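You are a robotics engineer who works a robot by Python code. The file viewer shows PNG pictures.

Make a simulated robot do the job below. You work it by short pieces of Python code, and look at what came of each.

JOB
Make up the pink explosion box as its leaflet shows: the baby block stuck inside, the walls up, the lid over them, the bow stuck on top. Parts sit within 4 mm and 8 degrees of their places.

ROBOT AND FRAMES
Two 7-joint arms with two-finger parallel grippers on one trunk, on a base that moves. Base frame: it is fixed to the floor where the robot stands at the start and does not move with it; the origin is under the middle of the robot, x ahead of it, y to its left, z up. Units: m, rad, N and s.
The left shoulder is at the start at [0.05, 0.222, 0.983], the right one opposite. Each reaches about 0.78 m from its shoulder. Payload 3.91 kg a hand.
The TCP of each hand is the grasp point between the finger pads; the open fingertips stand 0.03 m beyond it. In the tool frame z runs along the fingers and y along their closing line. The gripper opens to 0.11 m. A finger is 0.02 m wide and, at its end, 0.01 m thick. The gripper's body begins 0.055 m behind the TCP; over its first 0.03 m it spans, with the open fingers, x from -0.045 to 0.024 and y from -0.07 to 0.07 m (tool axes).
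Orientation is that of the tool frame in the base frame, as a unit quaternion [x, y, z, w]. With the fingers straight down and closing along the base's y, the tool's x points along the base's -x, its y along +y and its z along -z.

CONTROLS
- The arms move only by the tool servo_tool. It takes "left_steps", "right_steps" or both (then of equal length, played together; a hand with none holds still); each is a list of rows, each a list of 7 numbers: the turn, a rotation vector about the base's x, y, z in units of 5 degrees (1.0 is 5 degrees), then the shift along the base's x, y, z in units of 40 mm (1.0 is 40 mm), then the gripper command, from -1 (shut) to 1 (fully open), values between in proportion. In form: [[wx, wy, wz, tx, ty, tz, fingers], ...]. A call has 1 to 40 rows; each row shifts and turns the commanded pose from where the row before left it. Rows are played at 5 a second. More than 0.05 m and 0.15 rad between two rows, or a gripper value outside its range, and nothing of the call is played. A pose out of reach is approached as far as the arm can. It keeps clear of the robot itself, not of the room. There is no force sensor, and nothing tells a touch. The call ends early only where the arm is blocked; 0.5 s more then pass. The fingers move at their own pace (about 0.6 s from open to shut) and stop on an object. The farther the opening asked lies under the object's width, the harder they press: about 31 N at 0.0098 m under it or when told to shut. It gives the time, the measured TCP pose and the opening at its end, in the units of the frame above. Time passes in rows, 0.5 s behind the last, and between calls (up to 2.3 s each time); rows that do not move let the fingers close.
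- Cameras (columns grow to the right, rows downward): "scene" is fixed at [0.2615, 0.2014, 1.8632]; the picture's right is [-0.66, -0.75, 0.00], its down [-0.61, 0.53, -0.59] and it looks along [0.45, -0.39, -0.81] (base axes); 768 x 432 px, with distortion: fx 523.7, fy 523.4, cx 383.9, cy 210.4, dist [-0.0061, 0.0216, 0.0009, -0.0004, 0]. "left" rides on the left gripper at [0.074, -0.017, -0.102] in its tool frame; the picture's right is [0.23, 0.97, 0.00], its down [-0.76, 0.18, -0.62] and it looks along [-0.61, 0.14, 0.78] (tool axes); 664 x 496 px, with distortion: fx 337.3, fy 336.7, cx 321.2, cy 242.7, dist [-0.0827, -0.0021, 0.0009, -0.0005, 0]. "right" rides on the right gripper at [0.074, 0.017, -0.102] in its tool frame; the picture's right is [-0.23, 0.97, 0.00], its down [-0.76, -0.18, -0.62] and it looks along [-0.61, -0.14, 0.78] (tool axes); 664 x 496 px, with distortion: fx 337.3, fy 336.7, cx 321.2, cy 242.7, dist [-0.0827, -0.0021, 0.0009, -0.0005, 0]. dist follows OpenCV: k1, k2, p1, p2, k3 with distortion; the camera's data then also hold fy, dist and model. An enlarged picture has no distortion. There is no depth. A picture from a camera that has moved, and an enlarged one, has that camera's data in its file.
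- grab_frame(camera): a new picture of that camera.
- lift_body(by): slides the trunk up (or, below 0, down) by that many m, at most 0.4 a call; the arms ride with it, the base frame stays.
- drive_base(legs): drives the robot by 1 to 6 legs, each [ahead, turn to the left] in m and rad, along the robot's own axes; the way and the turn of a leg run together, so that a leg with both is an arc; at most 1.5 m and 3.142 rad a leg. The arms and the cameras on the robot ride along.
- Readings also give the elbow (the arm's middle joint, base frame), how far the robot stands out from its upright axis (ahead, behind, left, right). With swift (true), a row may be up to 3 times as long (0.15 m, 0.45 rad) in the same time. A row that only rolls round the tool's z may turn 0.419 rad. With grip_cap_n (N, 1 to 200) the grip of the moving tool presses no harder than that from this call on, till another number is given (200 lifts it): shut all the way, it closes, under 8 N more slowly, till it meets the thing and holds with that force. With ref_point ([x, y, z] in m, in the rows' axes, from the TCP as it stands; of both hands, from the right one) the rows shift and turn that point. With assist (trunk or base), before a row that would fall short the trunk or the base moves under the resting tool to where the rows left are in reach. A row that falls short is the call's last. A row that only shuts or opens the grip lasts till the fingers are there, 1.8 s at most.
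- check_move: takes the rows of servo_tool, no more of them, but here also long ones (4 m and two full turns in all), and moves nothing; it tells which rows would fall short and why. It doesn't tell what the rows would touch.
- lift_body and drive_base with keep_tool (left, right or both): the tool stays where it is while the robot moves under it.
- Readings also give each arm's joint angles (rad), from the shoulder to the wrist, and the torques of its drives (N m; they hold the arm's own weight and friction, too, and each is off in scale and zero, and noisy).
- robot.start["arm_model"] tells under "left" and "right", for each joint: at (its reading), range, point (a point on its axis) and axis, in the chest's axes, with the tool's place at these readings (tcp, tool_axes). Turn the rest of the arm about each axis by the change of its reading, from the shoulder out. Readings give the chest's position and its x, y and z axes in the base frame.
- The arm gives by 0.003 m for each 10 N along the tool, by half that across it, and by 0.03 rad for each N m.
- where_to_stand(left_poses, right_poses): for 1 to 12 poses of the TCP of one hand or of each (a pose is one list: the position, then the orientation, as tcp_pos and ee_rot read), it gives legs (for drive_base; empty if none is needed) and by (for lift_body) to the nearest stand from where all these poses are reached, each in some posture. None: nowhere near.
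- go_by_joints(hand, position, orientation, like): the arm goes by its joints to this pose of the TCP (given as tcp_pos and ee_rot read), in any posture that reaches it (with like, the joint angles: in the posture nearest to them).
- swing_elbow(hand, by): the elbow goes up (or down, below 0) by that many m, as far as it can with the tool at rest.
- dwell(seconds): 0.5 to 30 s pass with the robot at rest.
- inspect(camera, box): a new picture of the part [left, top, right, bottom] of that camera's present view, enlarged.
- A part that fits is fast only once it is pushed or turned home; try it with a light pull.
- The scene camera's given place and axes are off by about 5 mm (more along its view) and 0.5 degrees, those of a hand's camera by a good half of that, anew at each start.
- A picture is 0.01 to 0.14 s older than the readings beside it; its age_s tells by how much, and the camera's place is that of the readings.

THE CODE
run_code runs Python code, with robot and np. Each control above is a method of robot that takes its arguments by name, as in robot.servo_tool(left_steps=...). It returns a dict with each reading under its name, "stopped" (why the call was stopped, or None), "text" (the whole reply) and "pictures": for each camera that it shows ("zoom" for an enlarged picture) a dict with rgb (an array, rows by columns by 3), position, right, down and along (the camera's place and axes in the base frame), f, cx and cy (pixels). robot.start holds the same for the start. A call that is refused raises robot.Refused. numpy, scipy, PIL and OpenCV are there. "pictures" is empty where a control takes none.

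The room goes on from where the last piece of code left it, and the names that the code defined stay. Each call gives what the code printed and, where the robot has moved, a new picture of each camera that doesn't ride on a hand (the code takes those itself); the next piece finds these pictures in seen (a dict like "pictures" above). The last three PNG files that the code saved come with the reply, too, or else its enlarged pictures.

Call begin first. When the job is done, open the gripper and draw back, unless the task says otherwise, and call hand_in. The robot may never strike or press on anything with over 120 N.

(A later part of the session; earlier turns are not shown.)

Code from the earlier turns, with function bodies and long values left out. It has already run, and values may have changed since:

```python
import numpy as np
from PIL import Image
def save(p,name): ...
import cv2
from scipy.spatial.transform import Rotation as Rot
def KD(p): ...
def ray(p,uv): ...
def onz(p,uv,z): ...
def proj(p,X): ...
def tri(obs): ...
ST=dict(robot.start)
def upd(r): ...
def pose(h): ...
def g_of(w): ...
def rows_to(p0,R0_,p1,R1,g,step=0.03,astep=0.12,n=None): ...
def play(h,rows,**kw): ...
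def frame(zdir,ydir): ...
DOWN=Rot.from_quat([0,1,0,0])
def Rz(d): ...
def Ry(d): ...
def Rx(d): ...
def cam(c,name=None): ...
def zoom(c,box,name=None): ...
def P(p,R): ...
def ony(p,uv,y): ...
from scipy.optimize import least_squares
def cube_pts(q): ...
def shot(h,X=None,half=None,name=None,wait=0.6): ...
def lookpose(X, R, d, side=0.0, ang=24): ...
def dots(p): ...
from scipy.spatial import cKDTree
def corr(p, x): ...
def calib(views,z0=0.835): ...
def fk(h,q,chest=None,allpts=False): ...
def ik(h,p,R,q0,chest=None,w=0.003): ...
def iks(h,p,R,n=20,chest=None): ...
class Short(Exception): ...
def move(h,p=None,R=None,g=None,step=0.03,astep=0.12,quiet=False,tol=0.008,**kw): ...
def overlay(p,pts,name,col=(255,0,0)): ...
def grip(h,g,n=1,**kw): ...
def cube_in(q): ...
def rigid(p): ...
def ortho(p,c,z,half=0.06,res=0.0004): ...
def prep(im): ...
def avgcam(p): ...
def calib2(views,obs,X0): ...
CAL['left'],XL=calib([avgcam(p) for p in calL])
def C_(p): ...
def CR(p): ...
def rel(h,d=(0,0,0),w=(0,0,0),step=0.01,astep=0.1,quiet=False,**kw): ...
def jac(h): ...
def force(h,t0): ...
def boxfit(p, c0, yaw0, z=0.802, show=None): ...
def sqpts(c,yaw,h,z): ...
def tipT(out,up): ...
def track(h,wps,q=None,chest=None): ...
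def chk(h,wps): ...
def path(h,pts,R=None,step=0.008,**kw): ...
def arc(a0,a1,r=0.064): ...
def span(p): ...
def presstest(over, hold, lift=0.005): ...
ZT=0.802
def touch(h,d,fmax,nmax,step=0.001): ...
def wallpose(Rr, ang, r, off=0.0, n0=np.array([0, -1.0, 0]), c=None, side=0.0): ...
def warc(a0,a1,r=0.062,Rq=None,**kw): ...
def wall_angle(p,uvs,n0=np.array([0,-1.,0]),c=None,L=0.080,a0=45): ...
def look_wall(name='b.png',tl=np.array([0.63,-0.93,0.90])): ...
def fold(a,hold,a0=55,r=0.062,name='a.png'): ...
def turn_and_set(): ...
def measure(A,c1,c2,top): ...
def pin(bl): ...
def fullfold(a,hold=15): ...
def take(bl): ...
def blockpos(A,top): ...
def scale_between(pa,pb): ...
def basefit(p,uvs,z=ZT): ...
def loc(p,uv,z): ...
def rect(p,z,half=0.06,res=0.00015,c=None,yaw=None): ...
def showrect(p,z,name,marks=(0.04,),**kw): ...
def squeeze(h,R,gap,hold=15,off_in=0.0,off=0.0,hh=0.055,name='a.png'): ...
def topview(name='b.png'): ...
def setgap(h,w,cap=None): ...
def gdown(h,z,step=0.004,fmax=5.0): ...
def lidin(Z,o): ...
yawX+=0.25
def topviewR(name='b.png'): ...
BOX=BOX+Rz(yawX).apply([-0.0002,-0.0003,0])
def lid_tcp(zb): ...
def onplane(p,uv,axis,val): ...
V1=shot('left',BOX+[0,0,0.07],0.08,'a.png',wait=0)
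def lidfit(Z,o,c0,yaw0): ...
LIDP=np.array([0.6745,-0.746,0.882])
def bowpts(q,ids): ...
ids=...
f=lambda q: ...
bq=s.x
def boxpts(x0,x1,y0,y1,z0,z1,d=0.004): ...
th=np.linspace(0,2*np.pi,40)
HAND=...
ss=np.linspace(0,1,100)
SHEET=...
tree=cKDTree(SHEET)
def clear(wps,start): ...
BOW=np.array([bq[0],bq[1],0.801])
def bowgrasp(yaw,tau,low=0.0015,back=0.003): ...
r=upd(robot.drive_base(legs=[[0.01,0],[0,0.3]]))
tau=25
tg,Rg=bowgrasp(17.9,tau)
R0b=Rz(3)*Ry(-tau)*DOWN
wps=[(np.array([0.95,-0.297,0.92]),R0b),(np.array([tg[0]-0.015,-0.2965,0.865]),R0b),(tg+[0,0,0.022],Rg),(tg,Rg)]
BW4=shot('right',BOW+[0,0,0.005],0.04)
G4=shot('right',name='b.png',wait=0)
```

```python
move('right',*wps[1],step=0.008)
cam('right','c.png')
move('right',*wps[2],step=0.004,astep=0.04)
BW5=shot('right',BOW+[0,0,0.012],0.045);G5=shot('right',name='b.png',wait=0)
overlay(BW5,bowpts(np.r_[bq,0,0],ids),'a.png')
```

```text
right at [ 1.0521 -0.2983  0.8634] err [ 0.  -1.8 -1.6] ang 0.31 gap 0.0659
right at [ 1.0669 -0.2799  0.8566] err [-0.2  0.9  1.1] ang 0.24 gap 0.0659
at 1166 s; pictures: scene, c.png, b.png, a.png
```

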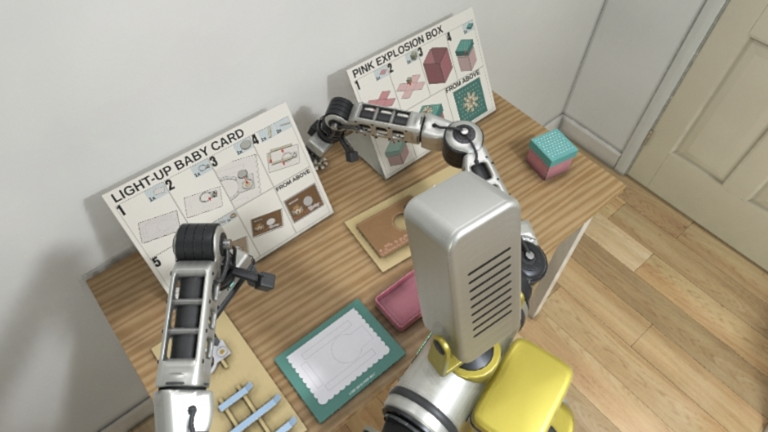

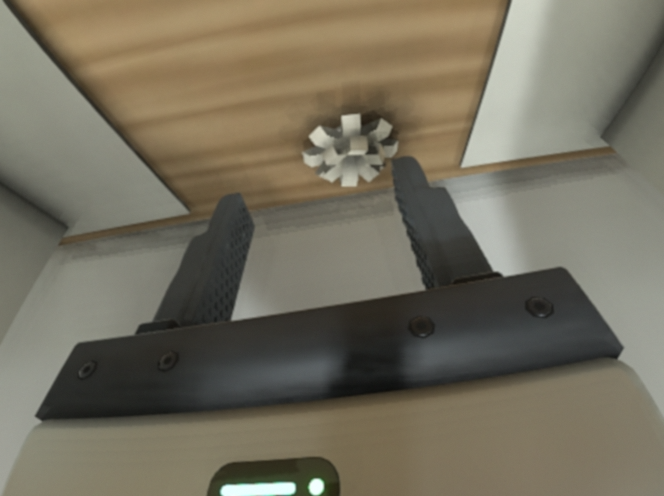

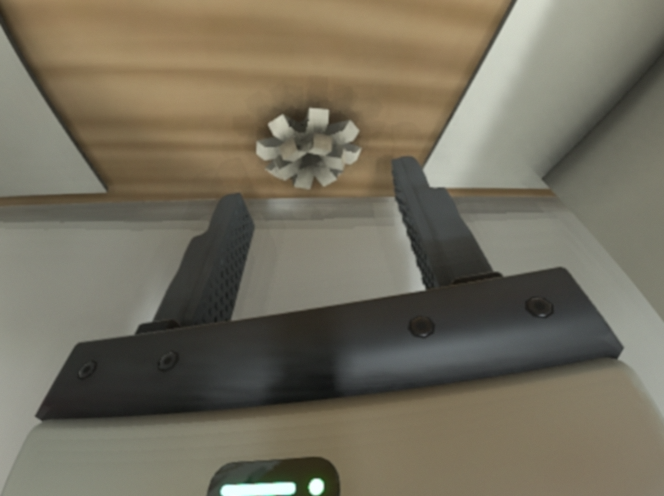

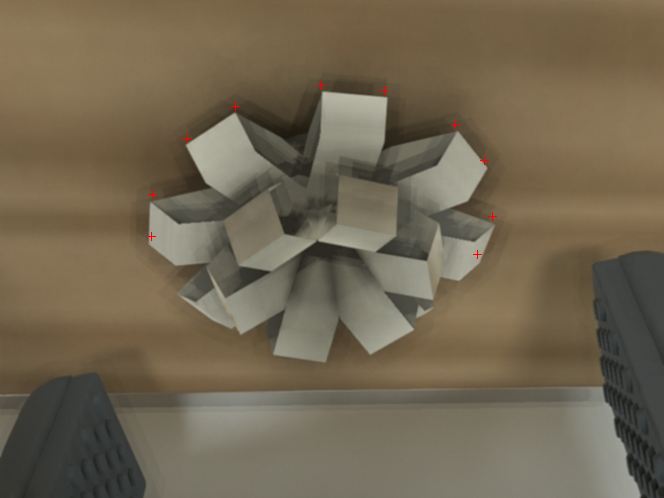

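```python
gdown('right',tg[2]+0.002,step=0.004,fmax=4)
n=touch('right',(0,0,-1),2.5,8,0.0008)
rel('right',(0,0,0.0022))
grip('right',-1,6,grip_cap_n=6)
BW6=shot('right',BOW+[0,0,0.008],0.045,'a.png')
rel('right',(0,0,0.012),step=0.003)
BW7=shot('right',BOW+[0,0,0.020],0.045,'b.png')
```

```text
right down at [1.0674, -0.2801, 0.8341] [-0.2  0.1 -0.4]
right touch 7 [1.0674, -0.2797, 0.8312] [ 0.4  0.4 -3.9]
right [1.0674, -0.2797, 0.8312] 0.0659 [14.08 -1.2   5.33 -0.74  0.02 -0.06 -0.04]
right gap 0.0467 [1.0672, -0.2797, 0.8312]
right [1.0674, -0.2799, 0.8432] 0.0467 [14.82 -1.5   5.85 -0.92 -0.03 -0.33 -0.02]
at 1177 s; pictures: scene, a.png, b.png
```

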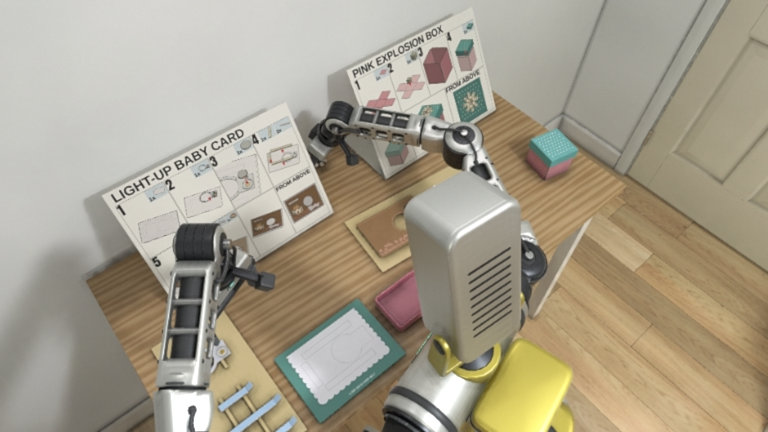

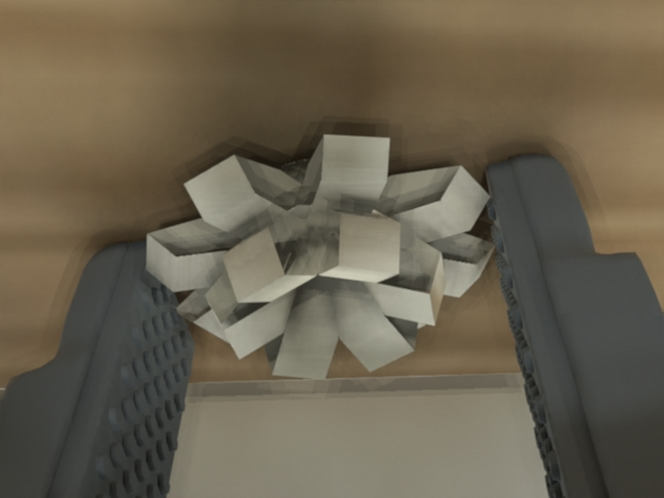

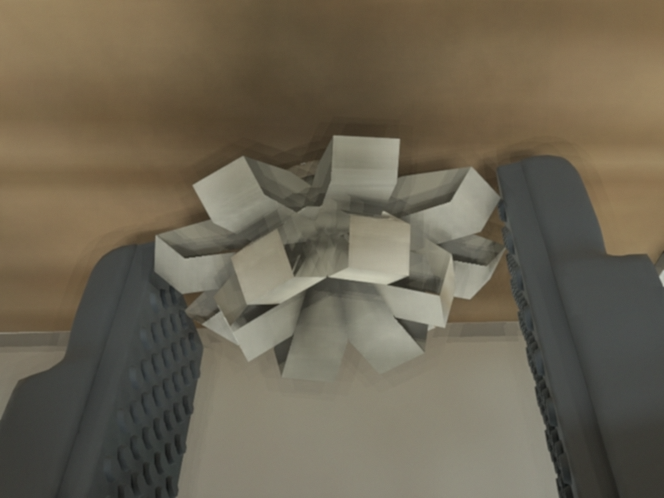

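```python
move('right',*wps[2],step=0.005)
move('right',*wps[1],step=0.004,astep=0.04)
move('right',*wps[0],step=0.008)
move('right',[0.80,-0.30,1.02],Rz(0)*Ry(-25)*DOWN,step=0.02)
t,R=pose('right');BW8=shot('right',t+R.apply([0.003,0,0.025]),0.045,'a.png')
print(ST['right_elbow'],ST['left_elbow'],ST['right_joint angles'],ST['stands out'])
```

```text
right at [ 1.0675 -0.2819  0.8569] err [ 0.4 -1.1  1.4] ang 0.43 gap 0.0467
right at [ 1.0512 -0.2944  0.8649] err [-0.9  2.1 -0.1] ang 0.41 gap 0.0467
right at [ 0.9516 -0.2979  0.9196] err [ 1.6 -0.9 -0.4] ang 0.33 gap 0.0467
right at [ 0.798  -0.3013  1.0193] err [-2.  -1.3 -0.7] ang 0.31 gap 0.0467
[0.6336, -0.5615, 1.0945] [0.5061, 0.2999, 1.1525] [2.424, 1.11, -1.749, 2.108, -1.36, 1.738, -1.929] [0.46, 0.293, 0.453, 0.544]
at 1187 s; pictures: scene, a.png
```

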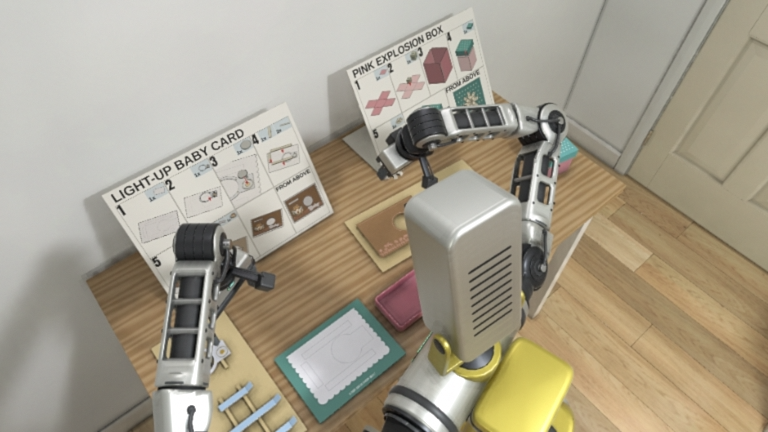

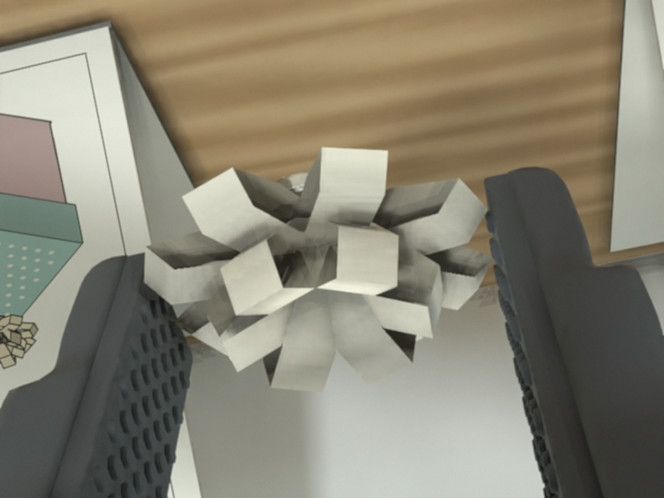

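```python
BP=bowpts(np.r_[0,0,0,0.0242,0.0048,0,0],ids)
Rin0=Rg.inv()*Rz(bq[2])
def bowin(Z,o,keep=slice(None)):
    o=np.array(o,float)
    s=least_squares(lambda q:np.r_[(proj(CR(Z),Z['tcp']+Z['R'].apply((Rin0*Rot.from_rotvec(q[3:])).apply(BP)+q[:3]))-o)[keep].ravel(),q[3:5]*30],[0.005,0,0.03,0,0,0],x_scale=[.001]*3+[.02]*3)
    print('bow in tool',s.x[:3],np.degrees(s.x[3:]),s.fun.std());return s.x
b6=bowin(BW6,[(323,134),(390,137),(146,234),(147,269),(494,245),(478,278),(235,155),(184,184),(460,165),(490,198)])
b8=bowin(BW8,[(322,147),(388,149),(145,246),(144,282),(489,259),(472,292),(233,167),(182,196),(458,178),(488,209)])
print('bottom z at grasp',BW6['tcp']+BW6['R'].apply(b6[:3]))
move('right',[0.77,-0.26,1.03],Rz(8)*Ry(-25)*DOWN,quiet=True);print(ST['right_elbow'],ST['stands out'])
r=upd(robot.drive_base(legs=[[0,-0.241],[-0.205,0],[0,-1.571],[0.55,0],[0,1.42]]));print(r['robot x, y, heading'],r['right_finger_gap'])
```

```text
bow in tool [ 0.0056 -0.0004  0.0282] [-0.2096 -0.6811 -0.1196] 0.7260158928929018
bow in tool [ 0.0054 -0.0007  0.0285] [-0.6049 -1.2101 -0.8574] 0.9203061665039308
bottom z at grasp [ 1.0737 -0.278   0.8033]
[0.6441, -0.542, 1.1096] [0.46, 0.293, 0.453, 0.525]
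[0.1594, -0.6808, -0.161] 0.0467
at 1200 s; pictures: scene
```

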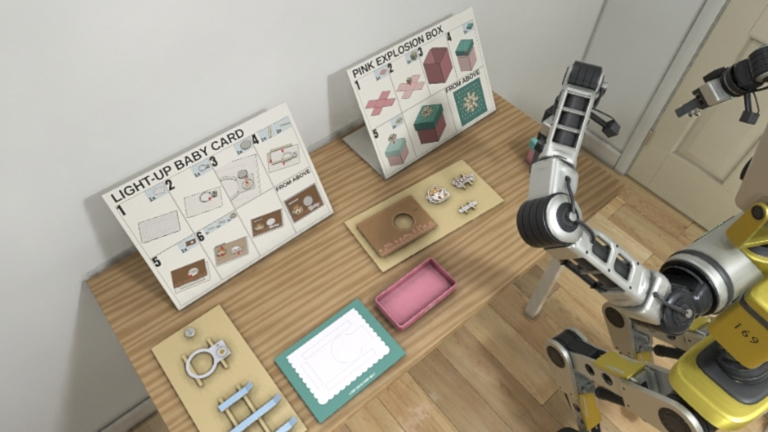

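```python
move('left',[0.62,-0.55,1.02],Rz(120)*DOWN,quiet=True)
move('left',[0.66,-0.55,1.0],Rz(240)*DOWN,quiet=True)
Rsv=Rz(257.5)*Ry(-25)*DOWN
move('left',lookpose(LIDP+[0,0,0.005],Rsv,0.30,ang=27),Rsv)
Rbt=Rin0*Rot.from_rotvec(b8[3:]*[0.5,0.5,1])       # bow in tool
RPl=Rz(yawX)*Rbt.inv()
def bow_tcp(h): return np.r_[LIDP[:2],0]-RPl.apply(b8[:3])*[1,1,0]+[0,0,0.9127+h]
print(chk('right',[(bow_tcp(0.08),RPl),(bow_tcp(0),RPl)]))
move('right',bow_tcp(0.08),RPl)
move('right',bow_tcp(0.022),RPl,step=0.012)
W1=shot('right',LIDP+[0,0,0.005],0.075,'a.png');W2=shot('left',LIDP+[0,0,0.01],0.075,'b.png',wait=0)
```

```text
left at [ 0.7013 -0.6231  1.0124] err [-0.5 -0.3  1.9] ang 0.41 gap 0.1099
every row is in reach
right at [ 0.6685 -0.7472  0.9938] err [ 0.9 -0.3  1.1] ang 0.21 gap 0.0467
right at [ 0.667  -0.7484  0.9351] err [-0.6 -1.5  0.4] ang 0.26 gap 0.0467
at 1215 s; pictures: scene, a.png, b.png
```

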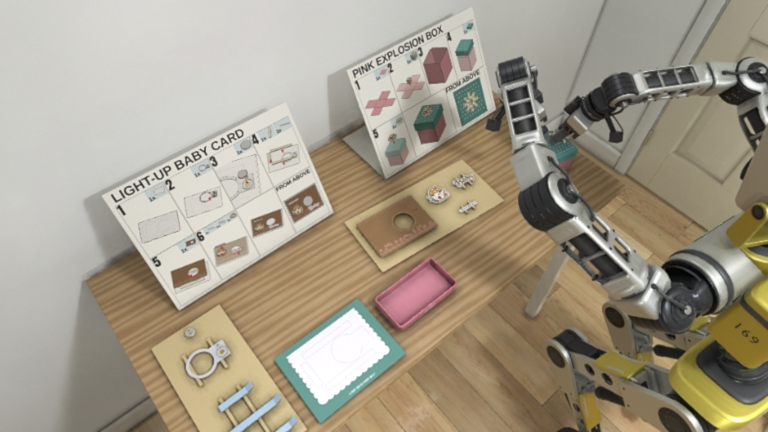

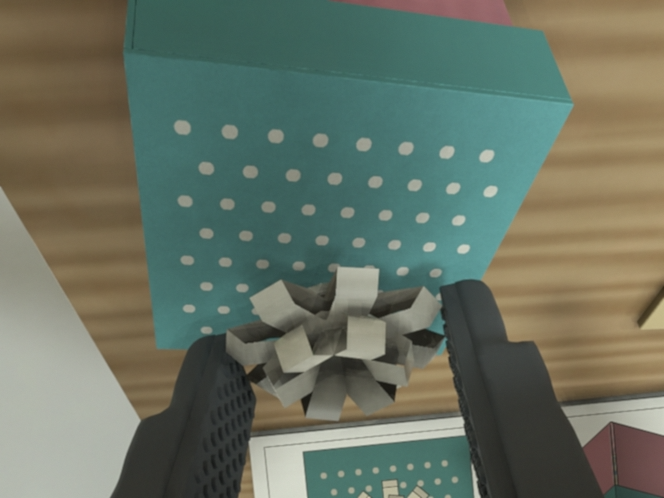

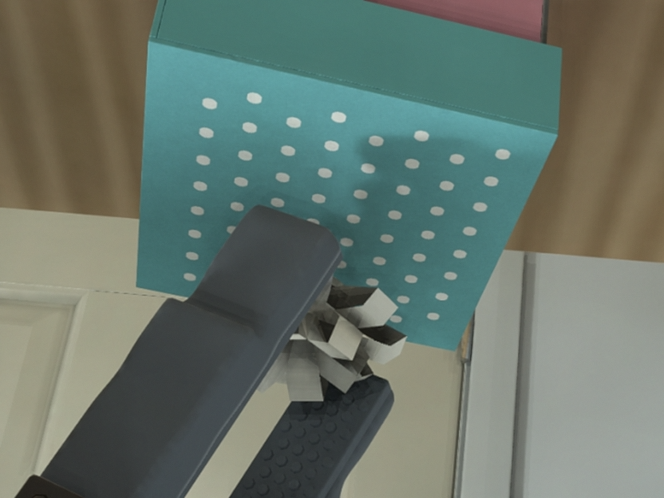

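```python
DOT=Rz(14.65).apply(XL-XL.mean(0));DOT[:,2]=0
# centre offset of the dot field on the lid, from the lid picture A (corners and dots in the same view)
pA=C_(V1);dw=np.array([onz(pA,uv,0.8829) for uv in dots(V1)]);cw=np.array([onz(pA,uv,0.8829) for uv in [(165,34),(562,137),(440,448),(135,388)]])
offd=Rz(-yawX).apply(dw.mean(0)-cw.mean(0));print('dot field offset',offd,len(dw));DOT=DOT+offd*[1,1,0]
def lidcam(Z,c0=None):
    # camera expressed in the lid's frame (origin: centre of the lid's top)
    p=C_(Z);D=dots(Z);c0=np.r_[LIDP[:2],0.8825] if c0 is None else c0
    q=dict(p);Ri=Rz(-yawX);q['position']=Ri.apply(p['position']-c0)
    for k in('right','down','along'): q[k]=Ri.apply(p[k])
    x=np.zeros(6)
    for it in range(3):
        W=np.array([onz(corr(q,x),uv,0) for uv in D]);dd,ii=cKDTree(DOT).query(W);m=dd<(0.004 if it==0 else 0.001)
        s=least_squares(lambda x:np.r_[(proj(corr(q,x),DOT[ii[m]])-D[m]).ravel(),x[3:]/0.002*1.0],x,x_scale=[.001]*3+[.005]*3,loss='soft_l1');x=s.x
    print('dots',m.sum(),'shift',(x[:3]*1000).round(1),np.degrees(x[3:]).round(2),s.fun.std().round(2));q=corr(q,x);q['hand']=None;return q
P1=lidcam(W1);P2=lidcam(W2)
# bow from the right camera: fixed in the camera's frame
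def bow_in_lid(Z,Pz,b):
    c=CR(Z);Cw=np.stack([c['right'],c['down'],c['along']],1);Cl=np.stack([Pz['right'],Pz['down'],Pz['along']],1);M=Cl@Cw.T
    pos=Pz['position']+M@(Z['tcp']+Z['R'].apply(b[:3])-c['position']);Rb=Rot.from_matrix(M)*Z['R']*Rin0*Rot.from_rotvec(b[3:])
    print('bow on lid',(pos*1000).round(1),np.degrees(Rb.as_rotvec()).round(1));return pos,Rb
ALL=bowpts(np.r_[0,0,0,0.0242,0.0048,0,0],[(a,s,'t') for a in range(0,360,45) for s in(-1,1)])
pos,Rb=bow_in_lid(W1,P1,b8)
overlay(P1,Rb.apply(ALL)+pos,'a.png');overlay(P2,Rb.apply(ALL)+pos,'b.png')
```

```text
dot field offset [ 0.0021  0.     -0.    ] 64
dots 42 shift [0.6 0.6 0.1] [-0.05 -0.29  0.39] 0.48
dots 46 shift [ 0.8 -1.4  0.6] [-0.27 -0.02  0.07] 0.3
bow on lid [-0.  -1.2 24.2] [-0.1 -0.3 -0.7]
at 1215 s; pictures: a.png, b.png
```

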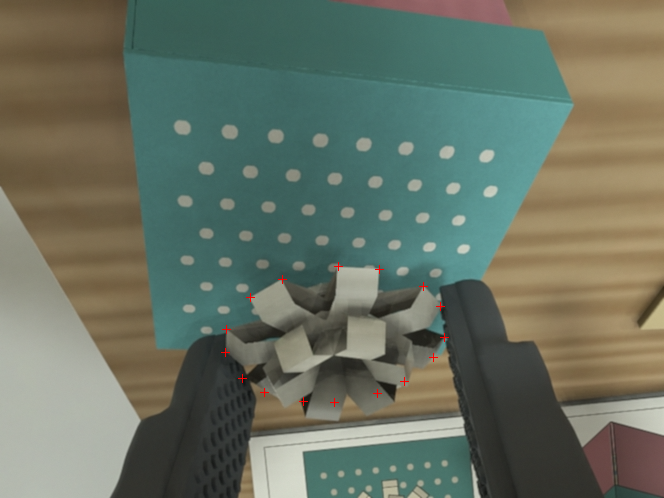

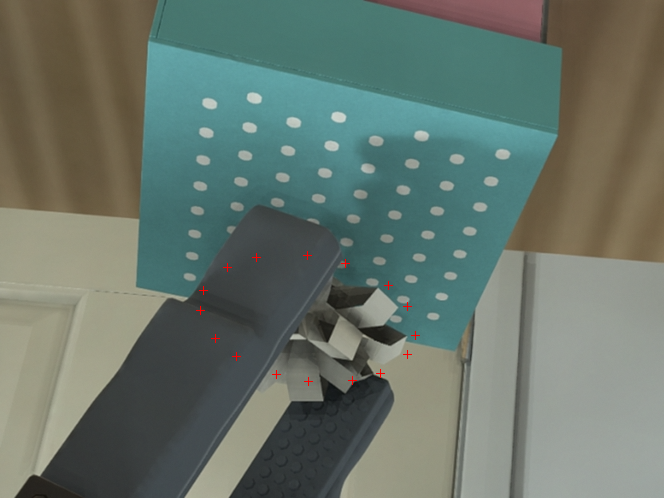

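```python
i1=[(180,1,'t'),(180,-1,'t'),(225,-1,'t'),(225,1,'t'),(135,1,'t'),(135,-1,'t'),(270,-1,'t')]
u1=np.array([(338,267),(379,269),(282,279),(250,298),(424,286),(441,306),(227,329)],float)
i2=[(45,1,'t'),(45,-1,'t'),(0,1,'t')];u2=np.array([(378,287),(397,308),(406,337)],float)
def bm(q,idl): return Rz(q[3]).apply(bowpts(np.r_[0,0,0,0.0242,0.0048,0,0],idl))+q[:3]
s=least_squares(lambda q:np.r_[(proj(P1,bm(q,i1))-u1).ravel(),(proj(P2,bm(q,i2))-u2).ravel()],np.r_[pos,0],x_scale=[.001]*3+[1]);print(s.x,s.fun.round(1))
d=-s.x[:3]*[1,1,0]
rel('right',Rz(yawX).apply(d)+[0,0,-0.018],(0,0,-s.x[3]),step=0.004)
W1=shot('right',LIDP+[0,0,0.005],0.065,'a.png');W2=shot('left',LIDP+[0,0,0.005],0.06,'b.png',wait=0)
P1=lidcam(W1);P2=lidcam(W2)
zz=s.x[2]-0.018;print(zz)
overlay(P1,ALL+[0,0,zz],'a.png');overlay(P2,ALL+[0,0,zz],'b.png')
```

```text
[-0.0018 -0.0013  0.0256  0.2153] [ 0.1 -1.   0.6 -1.  -1.1  0.2 -0.8 -0.1  0.9 -0.4  2.2 -0.8 -1.1  1.1
 -0.   1.1  1.3  0.2  1.2  0.4]
right [0.6688, -0.7453, 0.9169] 0.0467 [12.95  1.78  5.9  -1.5  -0.35 -0.36  0.07]
dots 21 shift [-0.5 -0.1  0.8] [-0.03 -0.21  0.42] 0.66
dots 24 shift [ 0.8 -1.1  0.3] [-0.22 -0.02  0.1 ] 0.4
0.007563318137063551
at 1217 s; pictures: scene, a.png, b.png
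```

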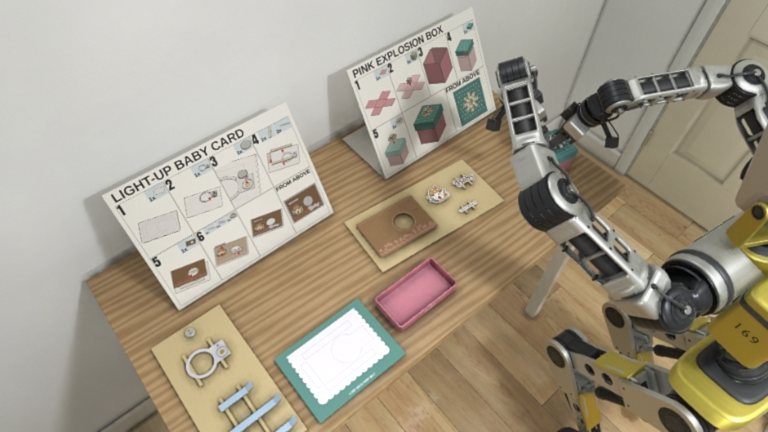

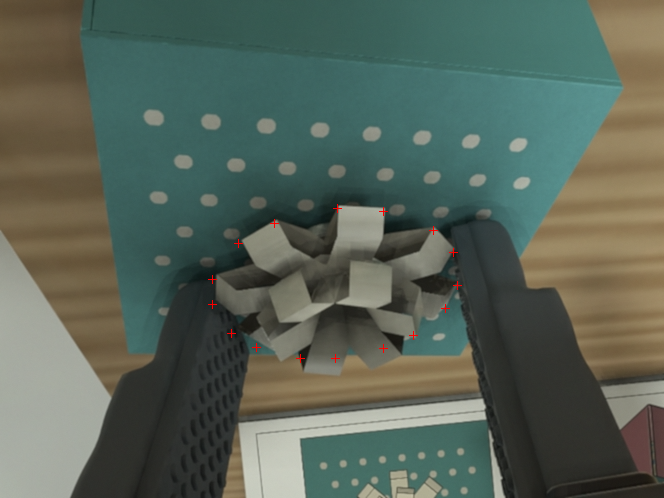

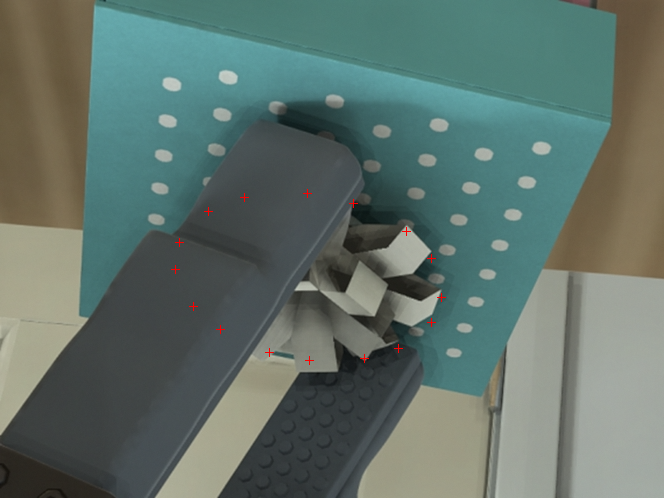

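```python
rel('right',Rz(yawX).apply([0.0002,-0.0003,-0.0015]))
touch('right',(0,0,-1),2.5,10,0.0007)
upd(robot.dwell(seconds=2))
W2=shot('left',LIDP+[0,0,0.005],0.06,'c.png',wait=0)
rel('right',(0,0,0.0013))
setgap('right',0.064,10)
rel('right',(0,0,0.05),step=0.006)
Rtv=Rz(-13)*Ry(12)*DOWN
move('right',lookpose(LIDP,Rtv,0.20,ang=15),Rtv,g=1)
W3=shot('right',LIDP,0.07,'a.png');P3=lidcam(W3)
def lidrect(Pz,z,name):
    n=800;g=(np.arange(n)-399.5)*0.0866/700;XX,YY=np.meshgrid(-g,-g,indexing='ij')
    uv=proj(Pz,np.stack([XX.ravel(),YY.ravel(),np.full(n*n,z)],1)).astype(np.float32).reshape(n,n,2)
    v=cv2.remap(np.asarray(Pz['rgb']).astype(np.uint8),uv[...,0],uv[...,1],cv2.INTER_CUBIC);v[400,::4]=(255,0,0);v[::4,400]=(255,0,0);Image.fromarray(v).save(name)
lidrect(P3,0.0055,'b.png');print(P3['position'])
```

```text
right [0.6689, -0.7451, 0.9156] 0.0467 [12.7   1.8   5.76 -1.49 -0.37 -0.37  0.09]
right touch 5 [0.6692, -0.7465, 0.9137] [ 0.1 -0.4 -3.8]
right [0.6692, -0.7461, 0.9133] 0.0467 [11.67  0.57  5.42 -1.87 -0.15 -0.29 -0.01]
right [0.6682, -0.745, 0.9635] 0.0637 [13.17  0.97  5.8  -2.2  -0.21 -0.22 -0.01]
right at [ 0.7036 -0.7545  0.9649] err [-10.6   0.7  -1.7] ang 10.07 gap 0.1099
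t: 1226.4
left_tcp_pos: [0.7012, -0.6231, 1.0124]
left_ee_rot: [0.761, 0.612, -0.169, 0.136]
left_finger_gap: 0.1099
left_joint angles: [2.215, 0.496, -2.059, 1.103, -0.616, 1.501, 2.033]
left_joint torques: [18.35, -2.08, 4.32, -2.58, 0.61, -0.17, -0.01]
left_elbow: [0.4848, -0.3803, 1.1397]
right_tcp_pos: [0.7036, -0.7545, 0.9649]
right_ee_rot: [0.066, 0.997, 0.016, -0.03]
right_finger_gap: 0.1099
right_joint angles: [1.915, -0.325, -1.763, 0.171, -1.161, 1.881, -2.646]
right_joint torques: [14.46, 2.91, 1.13, -0.97, -0.01, -0.07, 0.08]
right_elbow: [0.4495, -0.8376, 1.0727]
right hand out of reach, approached as far as the arm can: row 6 (row 6: the arm is stretched; short by 0.005 m and 0.07 rad)
right joints allow a turn about the tool's z of: [5.585, -0.349]
trunk travel left (down, up): [-0.225, 0.257]
robot x, y, heading: [0.1594, -0.6808, -0.161]
stands out: [0.609, 0.293, 0.421, 0.293]
chest position: [0.1594, -0.6804, 0.9828]
chest axes: [[0.9867, -0.1624, 0.0], [0.1624, 0.9867, 0.0], [0.0, 0.0, 1.0]]
Traceback (most recent call last):
  File "code123", line 9, in <module>
    move('right',lookpose(LIDP,Rtv,0.20,ang=15),Rtv,g=1)
    ~~~~^^^^^^^^^^^^^^^^^^^^^^^^^^^^^^^^^^^^^^^^^^^^^^^^
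  File "code17", line 43, in move
    print(r['text']); raise Short()
                      ^^^^^^^^^^^^^
Short
at 1226 s; pictures: scene, c.png
```

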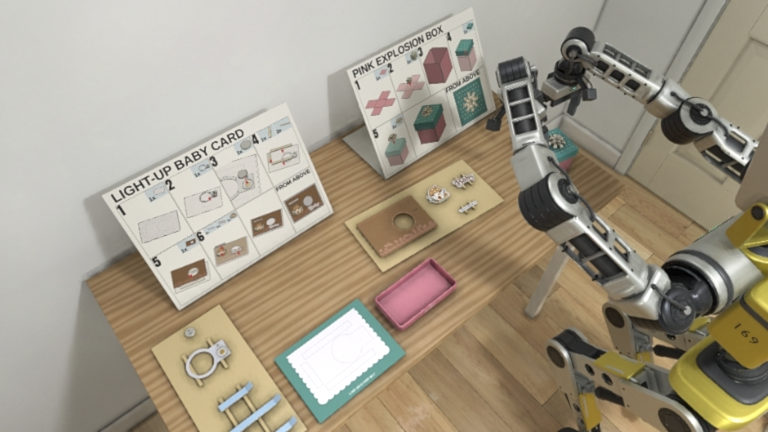

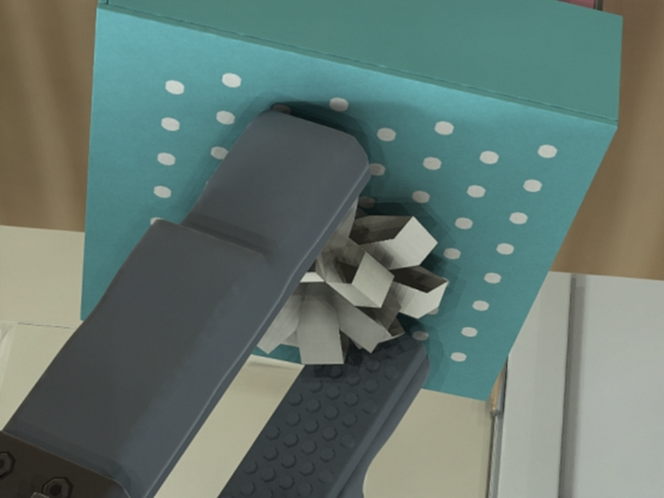

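```python
def lidrect(Pz,z,name):
    n=800;g=(np.arange(n)-399.5)*0.0866/700;XX,YY=np.meshgrid(-g,-g,indexing='ij')
    uv=proj(Pz,np.stack([XX.ravel(),YY.ravel(),np.full(n*n,z)],1)).astype(np.float32).reshape(n,n,2)
    v=cv2.remap(np.asarray(Pz['rgb']).astype(np.uint8),uv[...,0],uv[...,1],cv2.INTER_CUBIC);v[400,::4]=(255,0,0);v[::4,400]=(255,0,0);Image.fromarray(v).save(name)
W3=shot('right',LIDP,0.07,'a.png');P3=lidcam(W3);lidrect(P3,0.0065,'b.png');print(P3['position'])
W4=shot('left',LIDP,0.06,wait=0);P4=lidcam(W4);overlay(P4,ALL+[0,0,0.0015],'c.png')
```

```text
Traceback (most recent call last):
  File "code124", line 5, in <module>
    W3=shot('right',LIDP,0.07,'a.png');P3=lidcam(W3);lidrect(P3,0.0065,'b.png');print(P3['position'])
                                          ~~~~~~^^^^
  File "code121", line 13, in lidcam
    s=least_squares(lambda x:np.r_[(proj(corr(q,x),DOT[ii[m]])-D[m]).ravel(),x[3:]/0.002*1.0],x,x_scale=[.001]*3+[.005]*3,loss='soft_l1');x=s.x
  File "code121", line 13, in <lambda>
    s=least_squares(lambda x:np.r_[(proj(corr(q,x),DOT[ii[m]])-D[m]).ravel(),x[3:]/0.002*1.0],x,x_scale=[.001]*3+[.005]*3,loss='soft_l1');x=s.x
                                    ~~~~^^^^^^^^^^^^^^^^^^^^^^
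  File "code3", line 18, in proj
    return cv2.projectPoints(c,np.zeros(3),np.zeros(3),K,D)[0][:,0]
           ~~~~~~~~~~~~~~~~~~~~~~~~~~~~~~~~~~~~~~~~~~~~~~~~~~~^^^^^
TypeError: 'NoneType' object is not subscriptable
at 1227 s; pictures: scene, a.png
```

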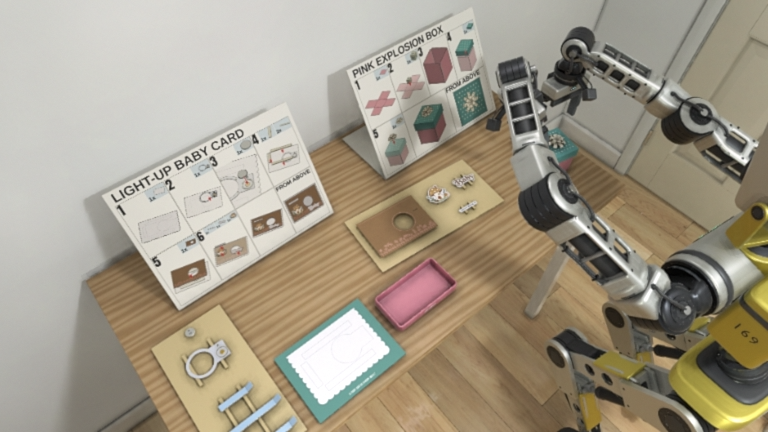

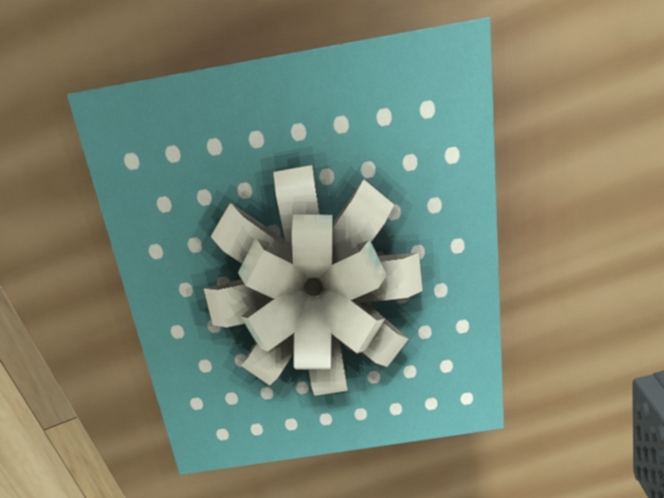

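```python
lf2=lidfit(W3,[(68,95),(490,17),(503,428),(180,473)],LIDP,yawX)
print(W3['position'],W3['tcp'],W3['R'].inv().apply(W3['position']-W3['tcp']))
def cornercam(Z,o):
    p=C_(Z);q=dict(p);Ri=Rz(-yawX);q['position']=Ri.apply(p['position']-np.r_[LIDP[:2],0.8825])
    for k in('right','down','along'): q[k]=Ri.apply(p[k])
    Lw=np.array([(-.0433,-.0433,0),(-.0433,.0433,0),(.0433,.0433,0),(.0433,-.0433,0)])
    s=least_squares(lambda x:np.r_[(proj(corr(q,x),Lw)-np.array(o,float)).ravel(),x[3:]/0.01],np.zeros(6),x_scale=[.001]*3+[.005]*3);print(s.x[:3]*1000,np.degrees(s.x[3:]),s.fun.std())
    q=corr(q,s.x);q['hand']=None;return q
P3=cornercam(W3,[(68,95),(490,17),(503,428),(180,473)]);lidrect(P3,0.0065,'b.png');print(P3['position'])
W4=shot('left',LIDP,0.06,'c.png',wait=0)
```

```text
lid [ 0.6756 -0.7506  0.8809] [0.7515 0.2437 0.2092] 0.27462618550047896
[ 0.6394 -0.7328  1.0717] [ 0.7038 -0.7547  0.9649] [ 0.0732  0.0161 -0.102 ]
[ 4.8136 -2.0208 -3.1205] [-0.2385 -0.3099  0.0003] 0.36895775169306416
[-0.0411  0.0123  0.1907]
at 1227 s; pictures: b.png, c.png
```

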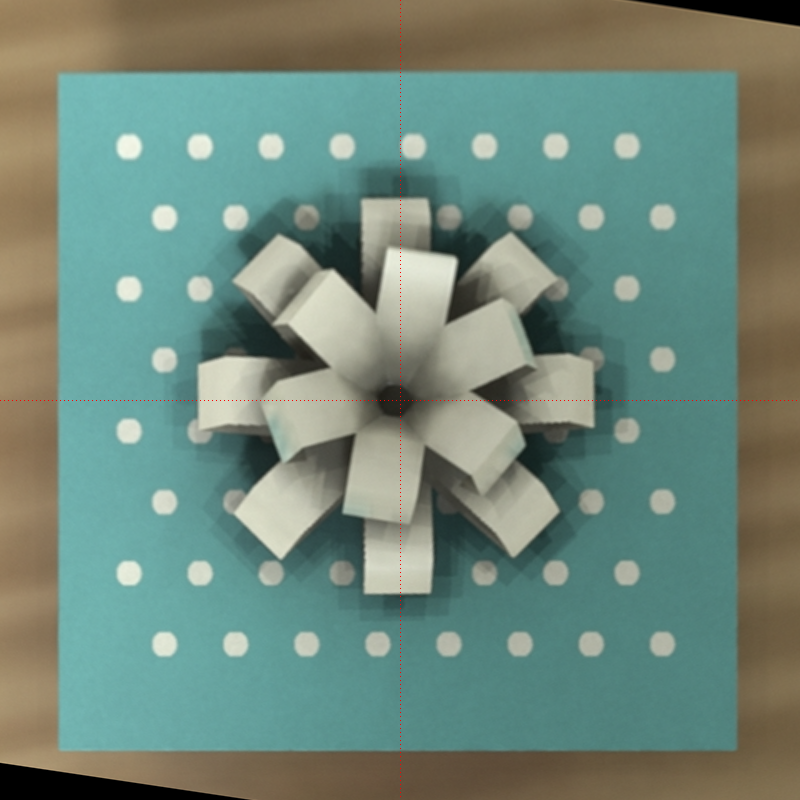

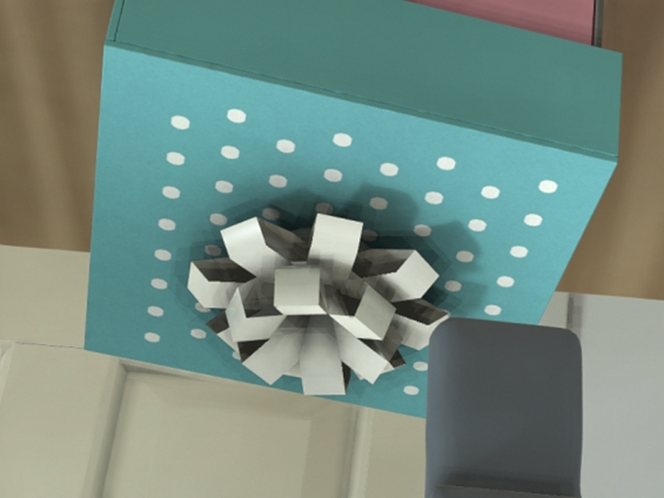

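```python
move('right',[0.675,-0.749,0.975],Rz(yawX)*DOWN)
W3=shot('right',LIDP,0.07,'a.png')
D=np.array([onz(C_(W3),uv,0.8825) for uv in dots(W3)]);best=None
for dx in np.arange(-0.006,0.0061,0.0005):
    for dy in np.arange(-0.008,0.0041,0.0005):
        dd=cKDTree(Rz(yawX).apply(DOT)[:,:2]+LIDP[:2]+[dx,dy]).query(D[:,:2])[0];sc=np.minimum(dd,0.002).mean()
        if best is None or sc<best[0]: best=(sc,dx,dy)
print(best);LIDP=LIDP+[best[1],best[2],0];print(LIDP)
setgap('right',0.008,20)
move('right',np.r_[LIDP[:2],0.945],Rz(yawX)*DOWN,step=0.008)
gdown('right',0.932,step=0.003,fmax=3)
touch('right',(0,0,-1),3.5,14,0.0008)
upd(robot.dwell(seconds=3));W4=shot('left',LIDP,0.07,'b.png',wait=0)
rel('right',(0,0,0.006),step=0.0015);rel('right',(0,0,0.03),step=0.008)
```

```text
right at [ 0.6747 -0.7482  0.9756] err [-0.3  0.8  0.6] ang 0.31 gap 0.1099
(np.float64(0.00026169861291303314), np.float64(0.0005000000000000056), np.float64(-0.003499999999999996))
[ 0.675  -0.7495  0.882 ]
right at [ 0.6774 -0.7523  0.945 ] err [ 2.4 -2.8  0. ] ang 0.24 gap 0.0089
right down at [0.676, -0.7499, 0.9329] [ 0.  -0.7 -0.3]
right touch 2 [0.6764, -0.7503, 0.9327] [ 0.1 -0.1 -4.1]
right [0.6752, -0.752, 0.9374] 0.0089 [14.54  1.42  4.46 -1.85  0.05  0.    0.  ]
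right [0.6754, -0.7508, 0.9663] 0.0089 [13.54  2.07  3.9  -1.74 -0.04  0.06 -0.01]
at 1242 s; pictures: scene, a.png, b.png
```

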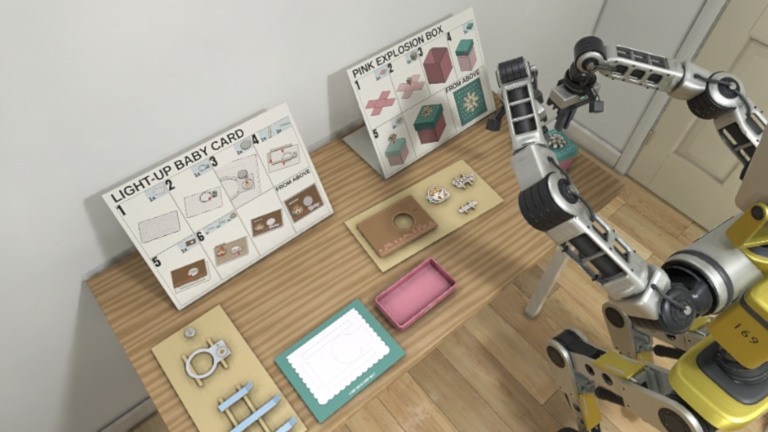

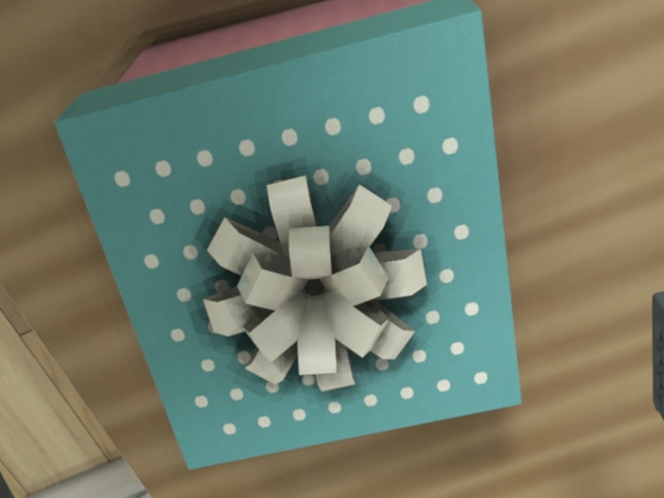

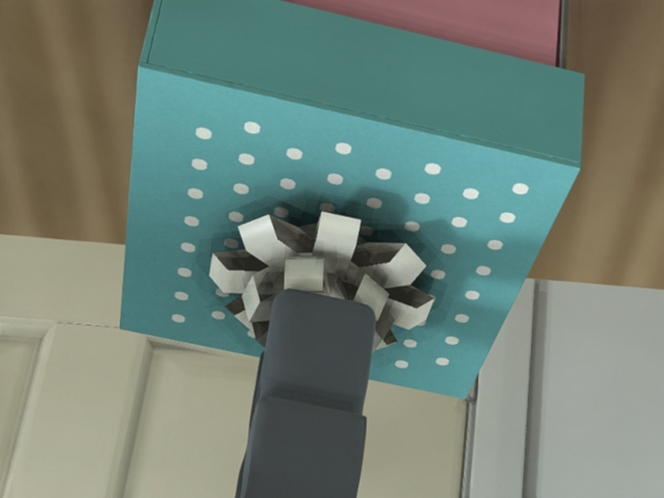

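```python
Rf=Rz(yawX)*Ry(-35)*DOWN;X=np.r_[LIDP[:2],0.845]
move('right',[0.60,-0.735,0.97],Rf,g=1,quiet=True)
tf=lookpose(X,Rf,0.27,ang=24);print(tf)
move('right',tf,Rf,step=0.015)
E1=shot('right',X,0.085,'a.png');E2=shot('left',X,0.085,'b.png',wait=0)
```

```text
[ 0.5653 -0.7253  0.943 ]
right at [ 0.5641 -0.7251  0.9431] err [-1.2  0.2  0.1] ang 0.35 gap 0.1098
at 1246 s; pictures: scene, a.png, b.png
```

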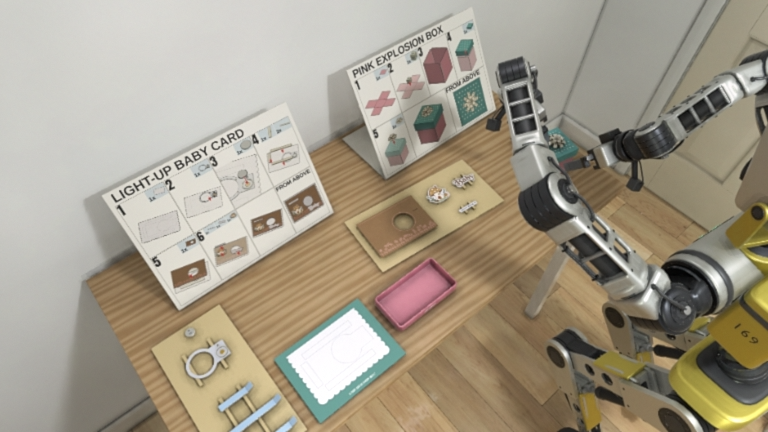

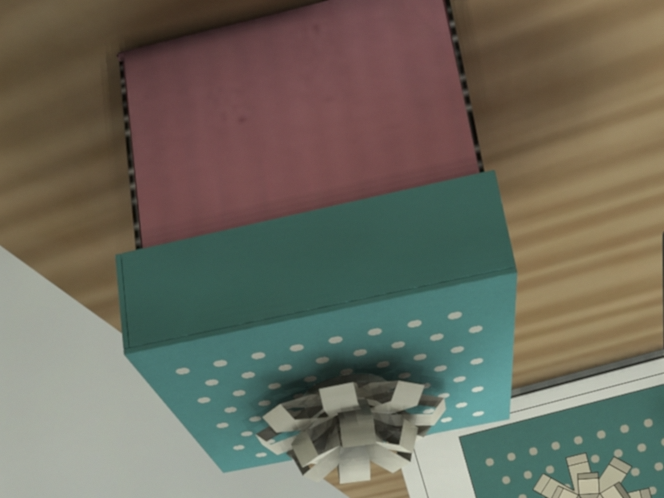

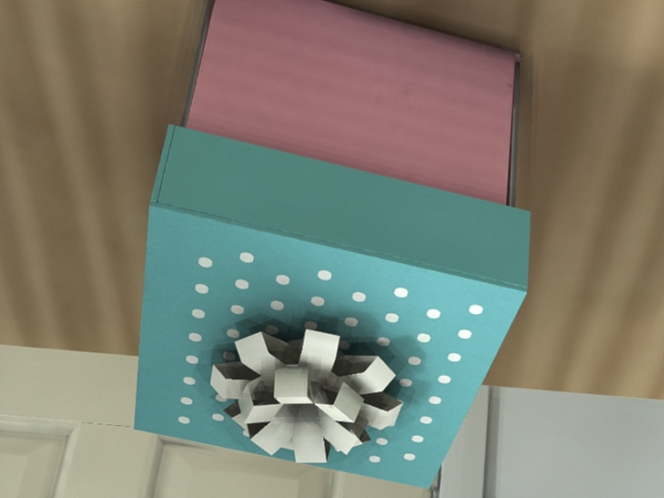

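```python
BOXo=BOX.copy();BOX=np.r_[LIDP[:2],ZT]
p=C_(E1)
print('front lid',[onplane(p,uv,0,-0.0433).round(1) for uv in [(116,256),(495,171),(124,352),(517,272)]])
print('front wall',[onplane(p,uv,0,-0.0408).round(1) for uv in [(125,56),(143,248),(444,2),(479,173)]],'base',onplane(p,(118,53),0,-0.04).round(1))
print('side walls',[onplane(p,uv,0,-0.038).round(1) for uv in [(119,62),(136,249),(450,2),(485,171)]])
p=C_(E2)
print('side lid',[onplane(p,uv,1,0.0433).round(1) for uv in [(169,125),(530,211),(150,205),(527,292)]])
print('side wall',[onplane(p,uv,1,0.0405).round(1) for uv in [(215,1),(186,127),(515,58),(507,204)]],'base',onplane(p,(522,54),1,0.04).round(1))
print(Rz(-yawX).apply(BOXo-BOX)*1000)
```

```text
front lid [array([-43.3, -43.2,  55.7]), array([-43.3,  42.6,  55.2]), array([-43.3, -43.2,  79.8]), array([-43.3,  42.6,  80. ])]
front wall [array([-40.8, -37.4,  -0.5]), array([-40.8, -37.4,  53.5]), array([-40.8,  39.8,   6.5]), array([-40.8,  39.5,  53.2])] base [-40.  -39.4  -2.7]
side walls [array([-38. , -39.9,  -1.8]), array([-38. , -39.9,  51.5]), array([-38. ,  41.4,   4.4]), array([-38. ,  41.2,  51.2])]
side lid [array([-42.2,  43.3,  56.4]), array([43.8, 43.3, 56.4]), array([-42. ,  43.3,  81.4]), array([44. , 43.3, 81.7])]
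side wall [array([-38.9,  40.5,   7.8]), array([-38.7,  40.5,  52.7]), array([38.8, 40.5,  0.4]), array([38.9, 40.5, 52.8])] base [40.8 40.  -2.6]
[-1.7223  2.2529  0.    ]
at 1246 s; pictures: none, as the robot has not moved
```

```python
move('right',[0.60,-0.735,0.98],Rf,quiet=True)
move('right',np.r_[LIDP[:2],0.975],Rz(yawX)*DOWN,quiet=True)
setgap('right',0.062,15)
move('right',np.r_[LIDP[:2],0.945],Rz(yawX)*DOWN,step=0.008)
gdown('right',0.9160,step=0.003,fmax=3)
T0=shot('right',LIDP+[0,0,0.008],0.05,'c.png')
grip('right',-1,6,grip_cap_n=5)
U0=shot('left',X+[0,0,0.01],0.095,'a.png')
t0=np.array(ST['right_joint torques'])
for i in range(4):
    rel('right',(0,0,0.001),quiet=True);print(ST['right_tcp_pos'],force('right',t0).round(1))
U1=shot('left',X+[0,0,0.01],0.095,'b.png')
```

```text
right at [ 0.6749 -0.7492  0.9455] err [-0.1  0.3  0.5] ang 0.42 gap 0.0623
right down at [0.674, -0.7503, 0.9166] [-0.4  0.7  0.1]
right gap 0.0469 [0.674, -0.7504, 0.9167]
[0.6736, -0.7486, 0.9186] [0.9 0.5 0.2]
[0.6746, -0.7505, 0.9189] [0.6 0.7 0.6]
[0.6739, -0.7495, 0.9209] [0.6 0.6 0.6]
[0.6729, -0.7497, 0.9209] [0.8 0.8 0.6]
at 1265 s; pictures: scene, c.png, a.png, b.png
```

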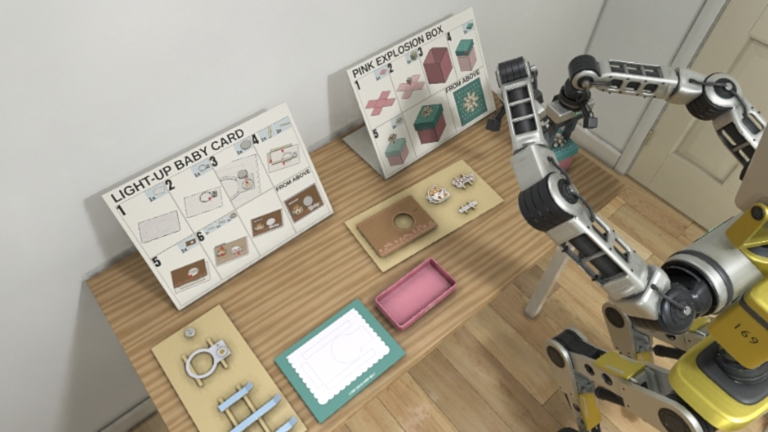

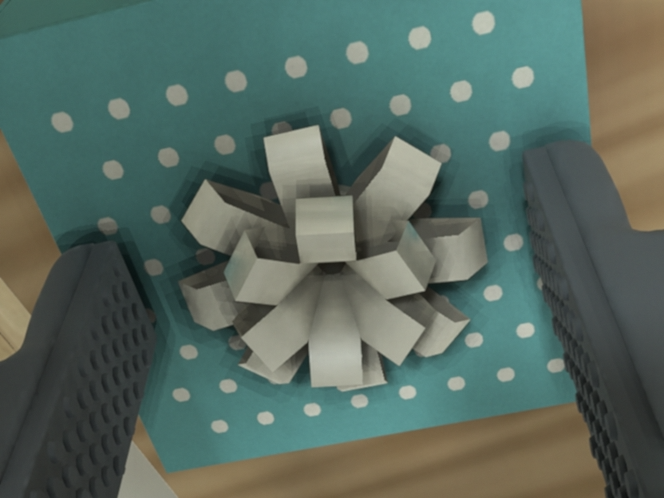

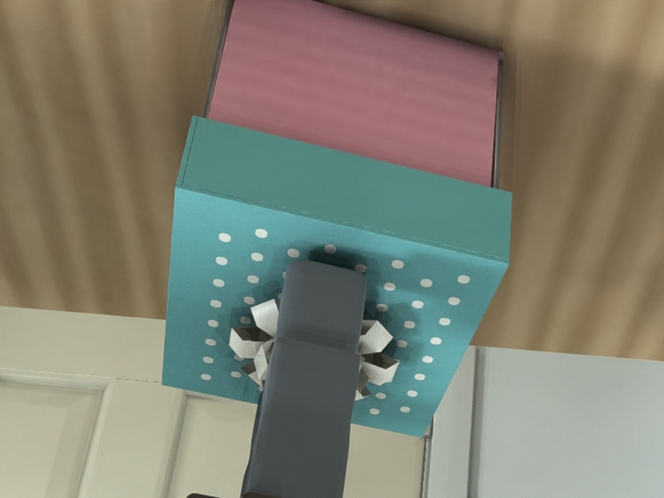

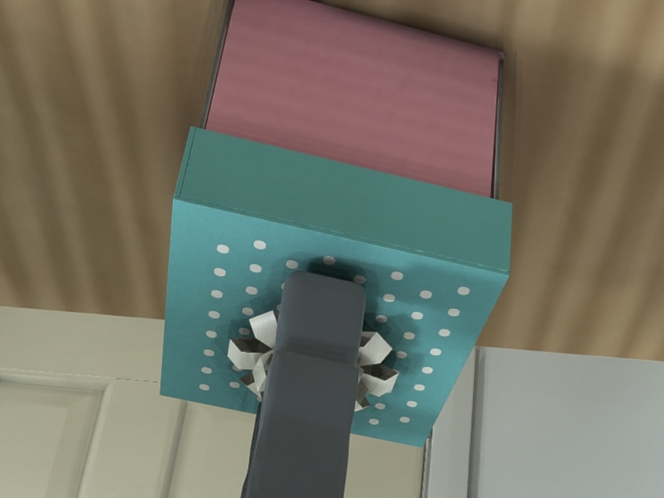

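```python
rel('right',Rz(yawX).apply([-0.0004,0.0011,-0.002]))
touch('right',(0,0,-1),1.8,7,0.0007)
setgap('right',0.064,5)
U2=shot('left',X+[0,0,0.01],0.095,'a.png')
n=touch('right',(0,0,-1),15,14,0.001)
upd(robot.dwell(seconds=2.5))
U3=shot('left',X+[0,0,0.01],0.095,'b.png',wait=0)
rel('right',(0,0,n*0.001+0.001),step=0.002)
```

```text
right [0.6729, -0.7474, 0.9196] 0.0469 [13.97  1.47  4.43 -1.92 -0.04 -0.06 -0.01]
right touch 5 [0.6744, -0.7471, 0.9174] [-1.4 -1.2 -4.2]
right touch 12 [0.6733, -0.749, 0.9117] [ -0.6  -0.3 -15.8]
right [0.6737, -0.7483, 0.9153] 0.0637 [14.39  1.3   4.7  -1.7   0.05  0.03  0.  ]
at 1277 s; pictures: scene, a.png, b.png
```

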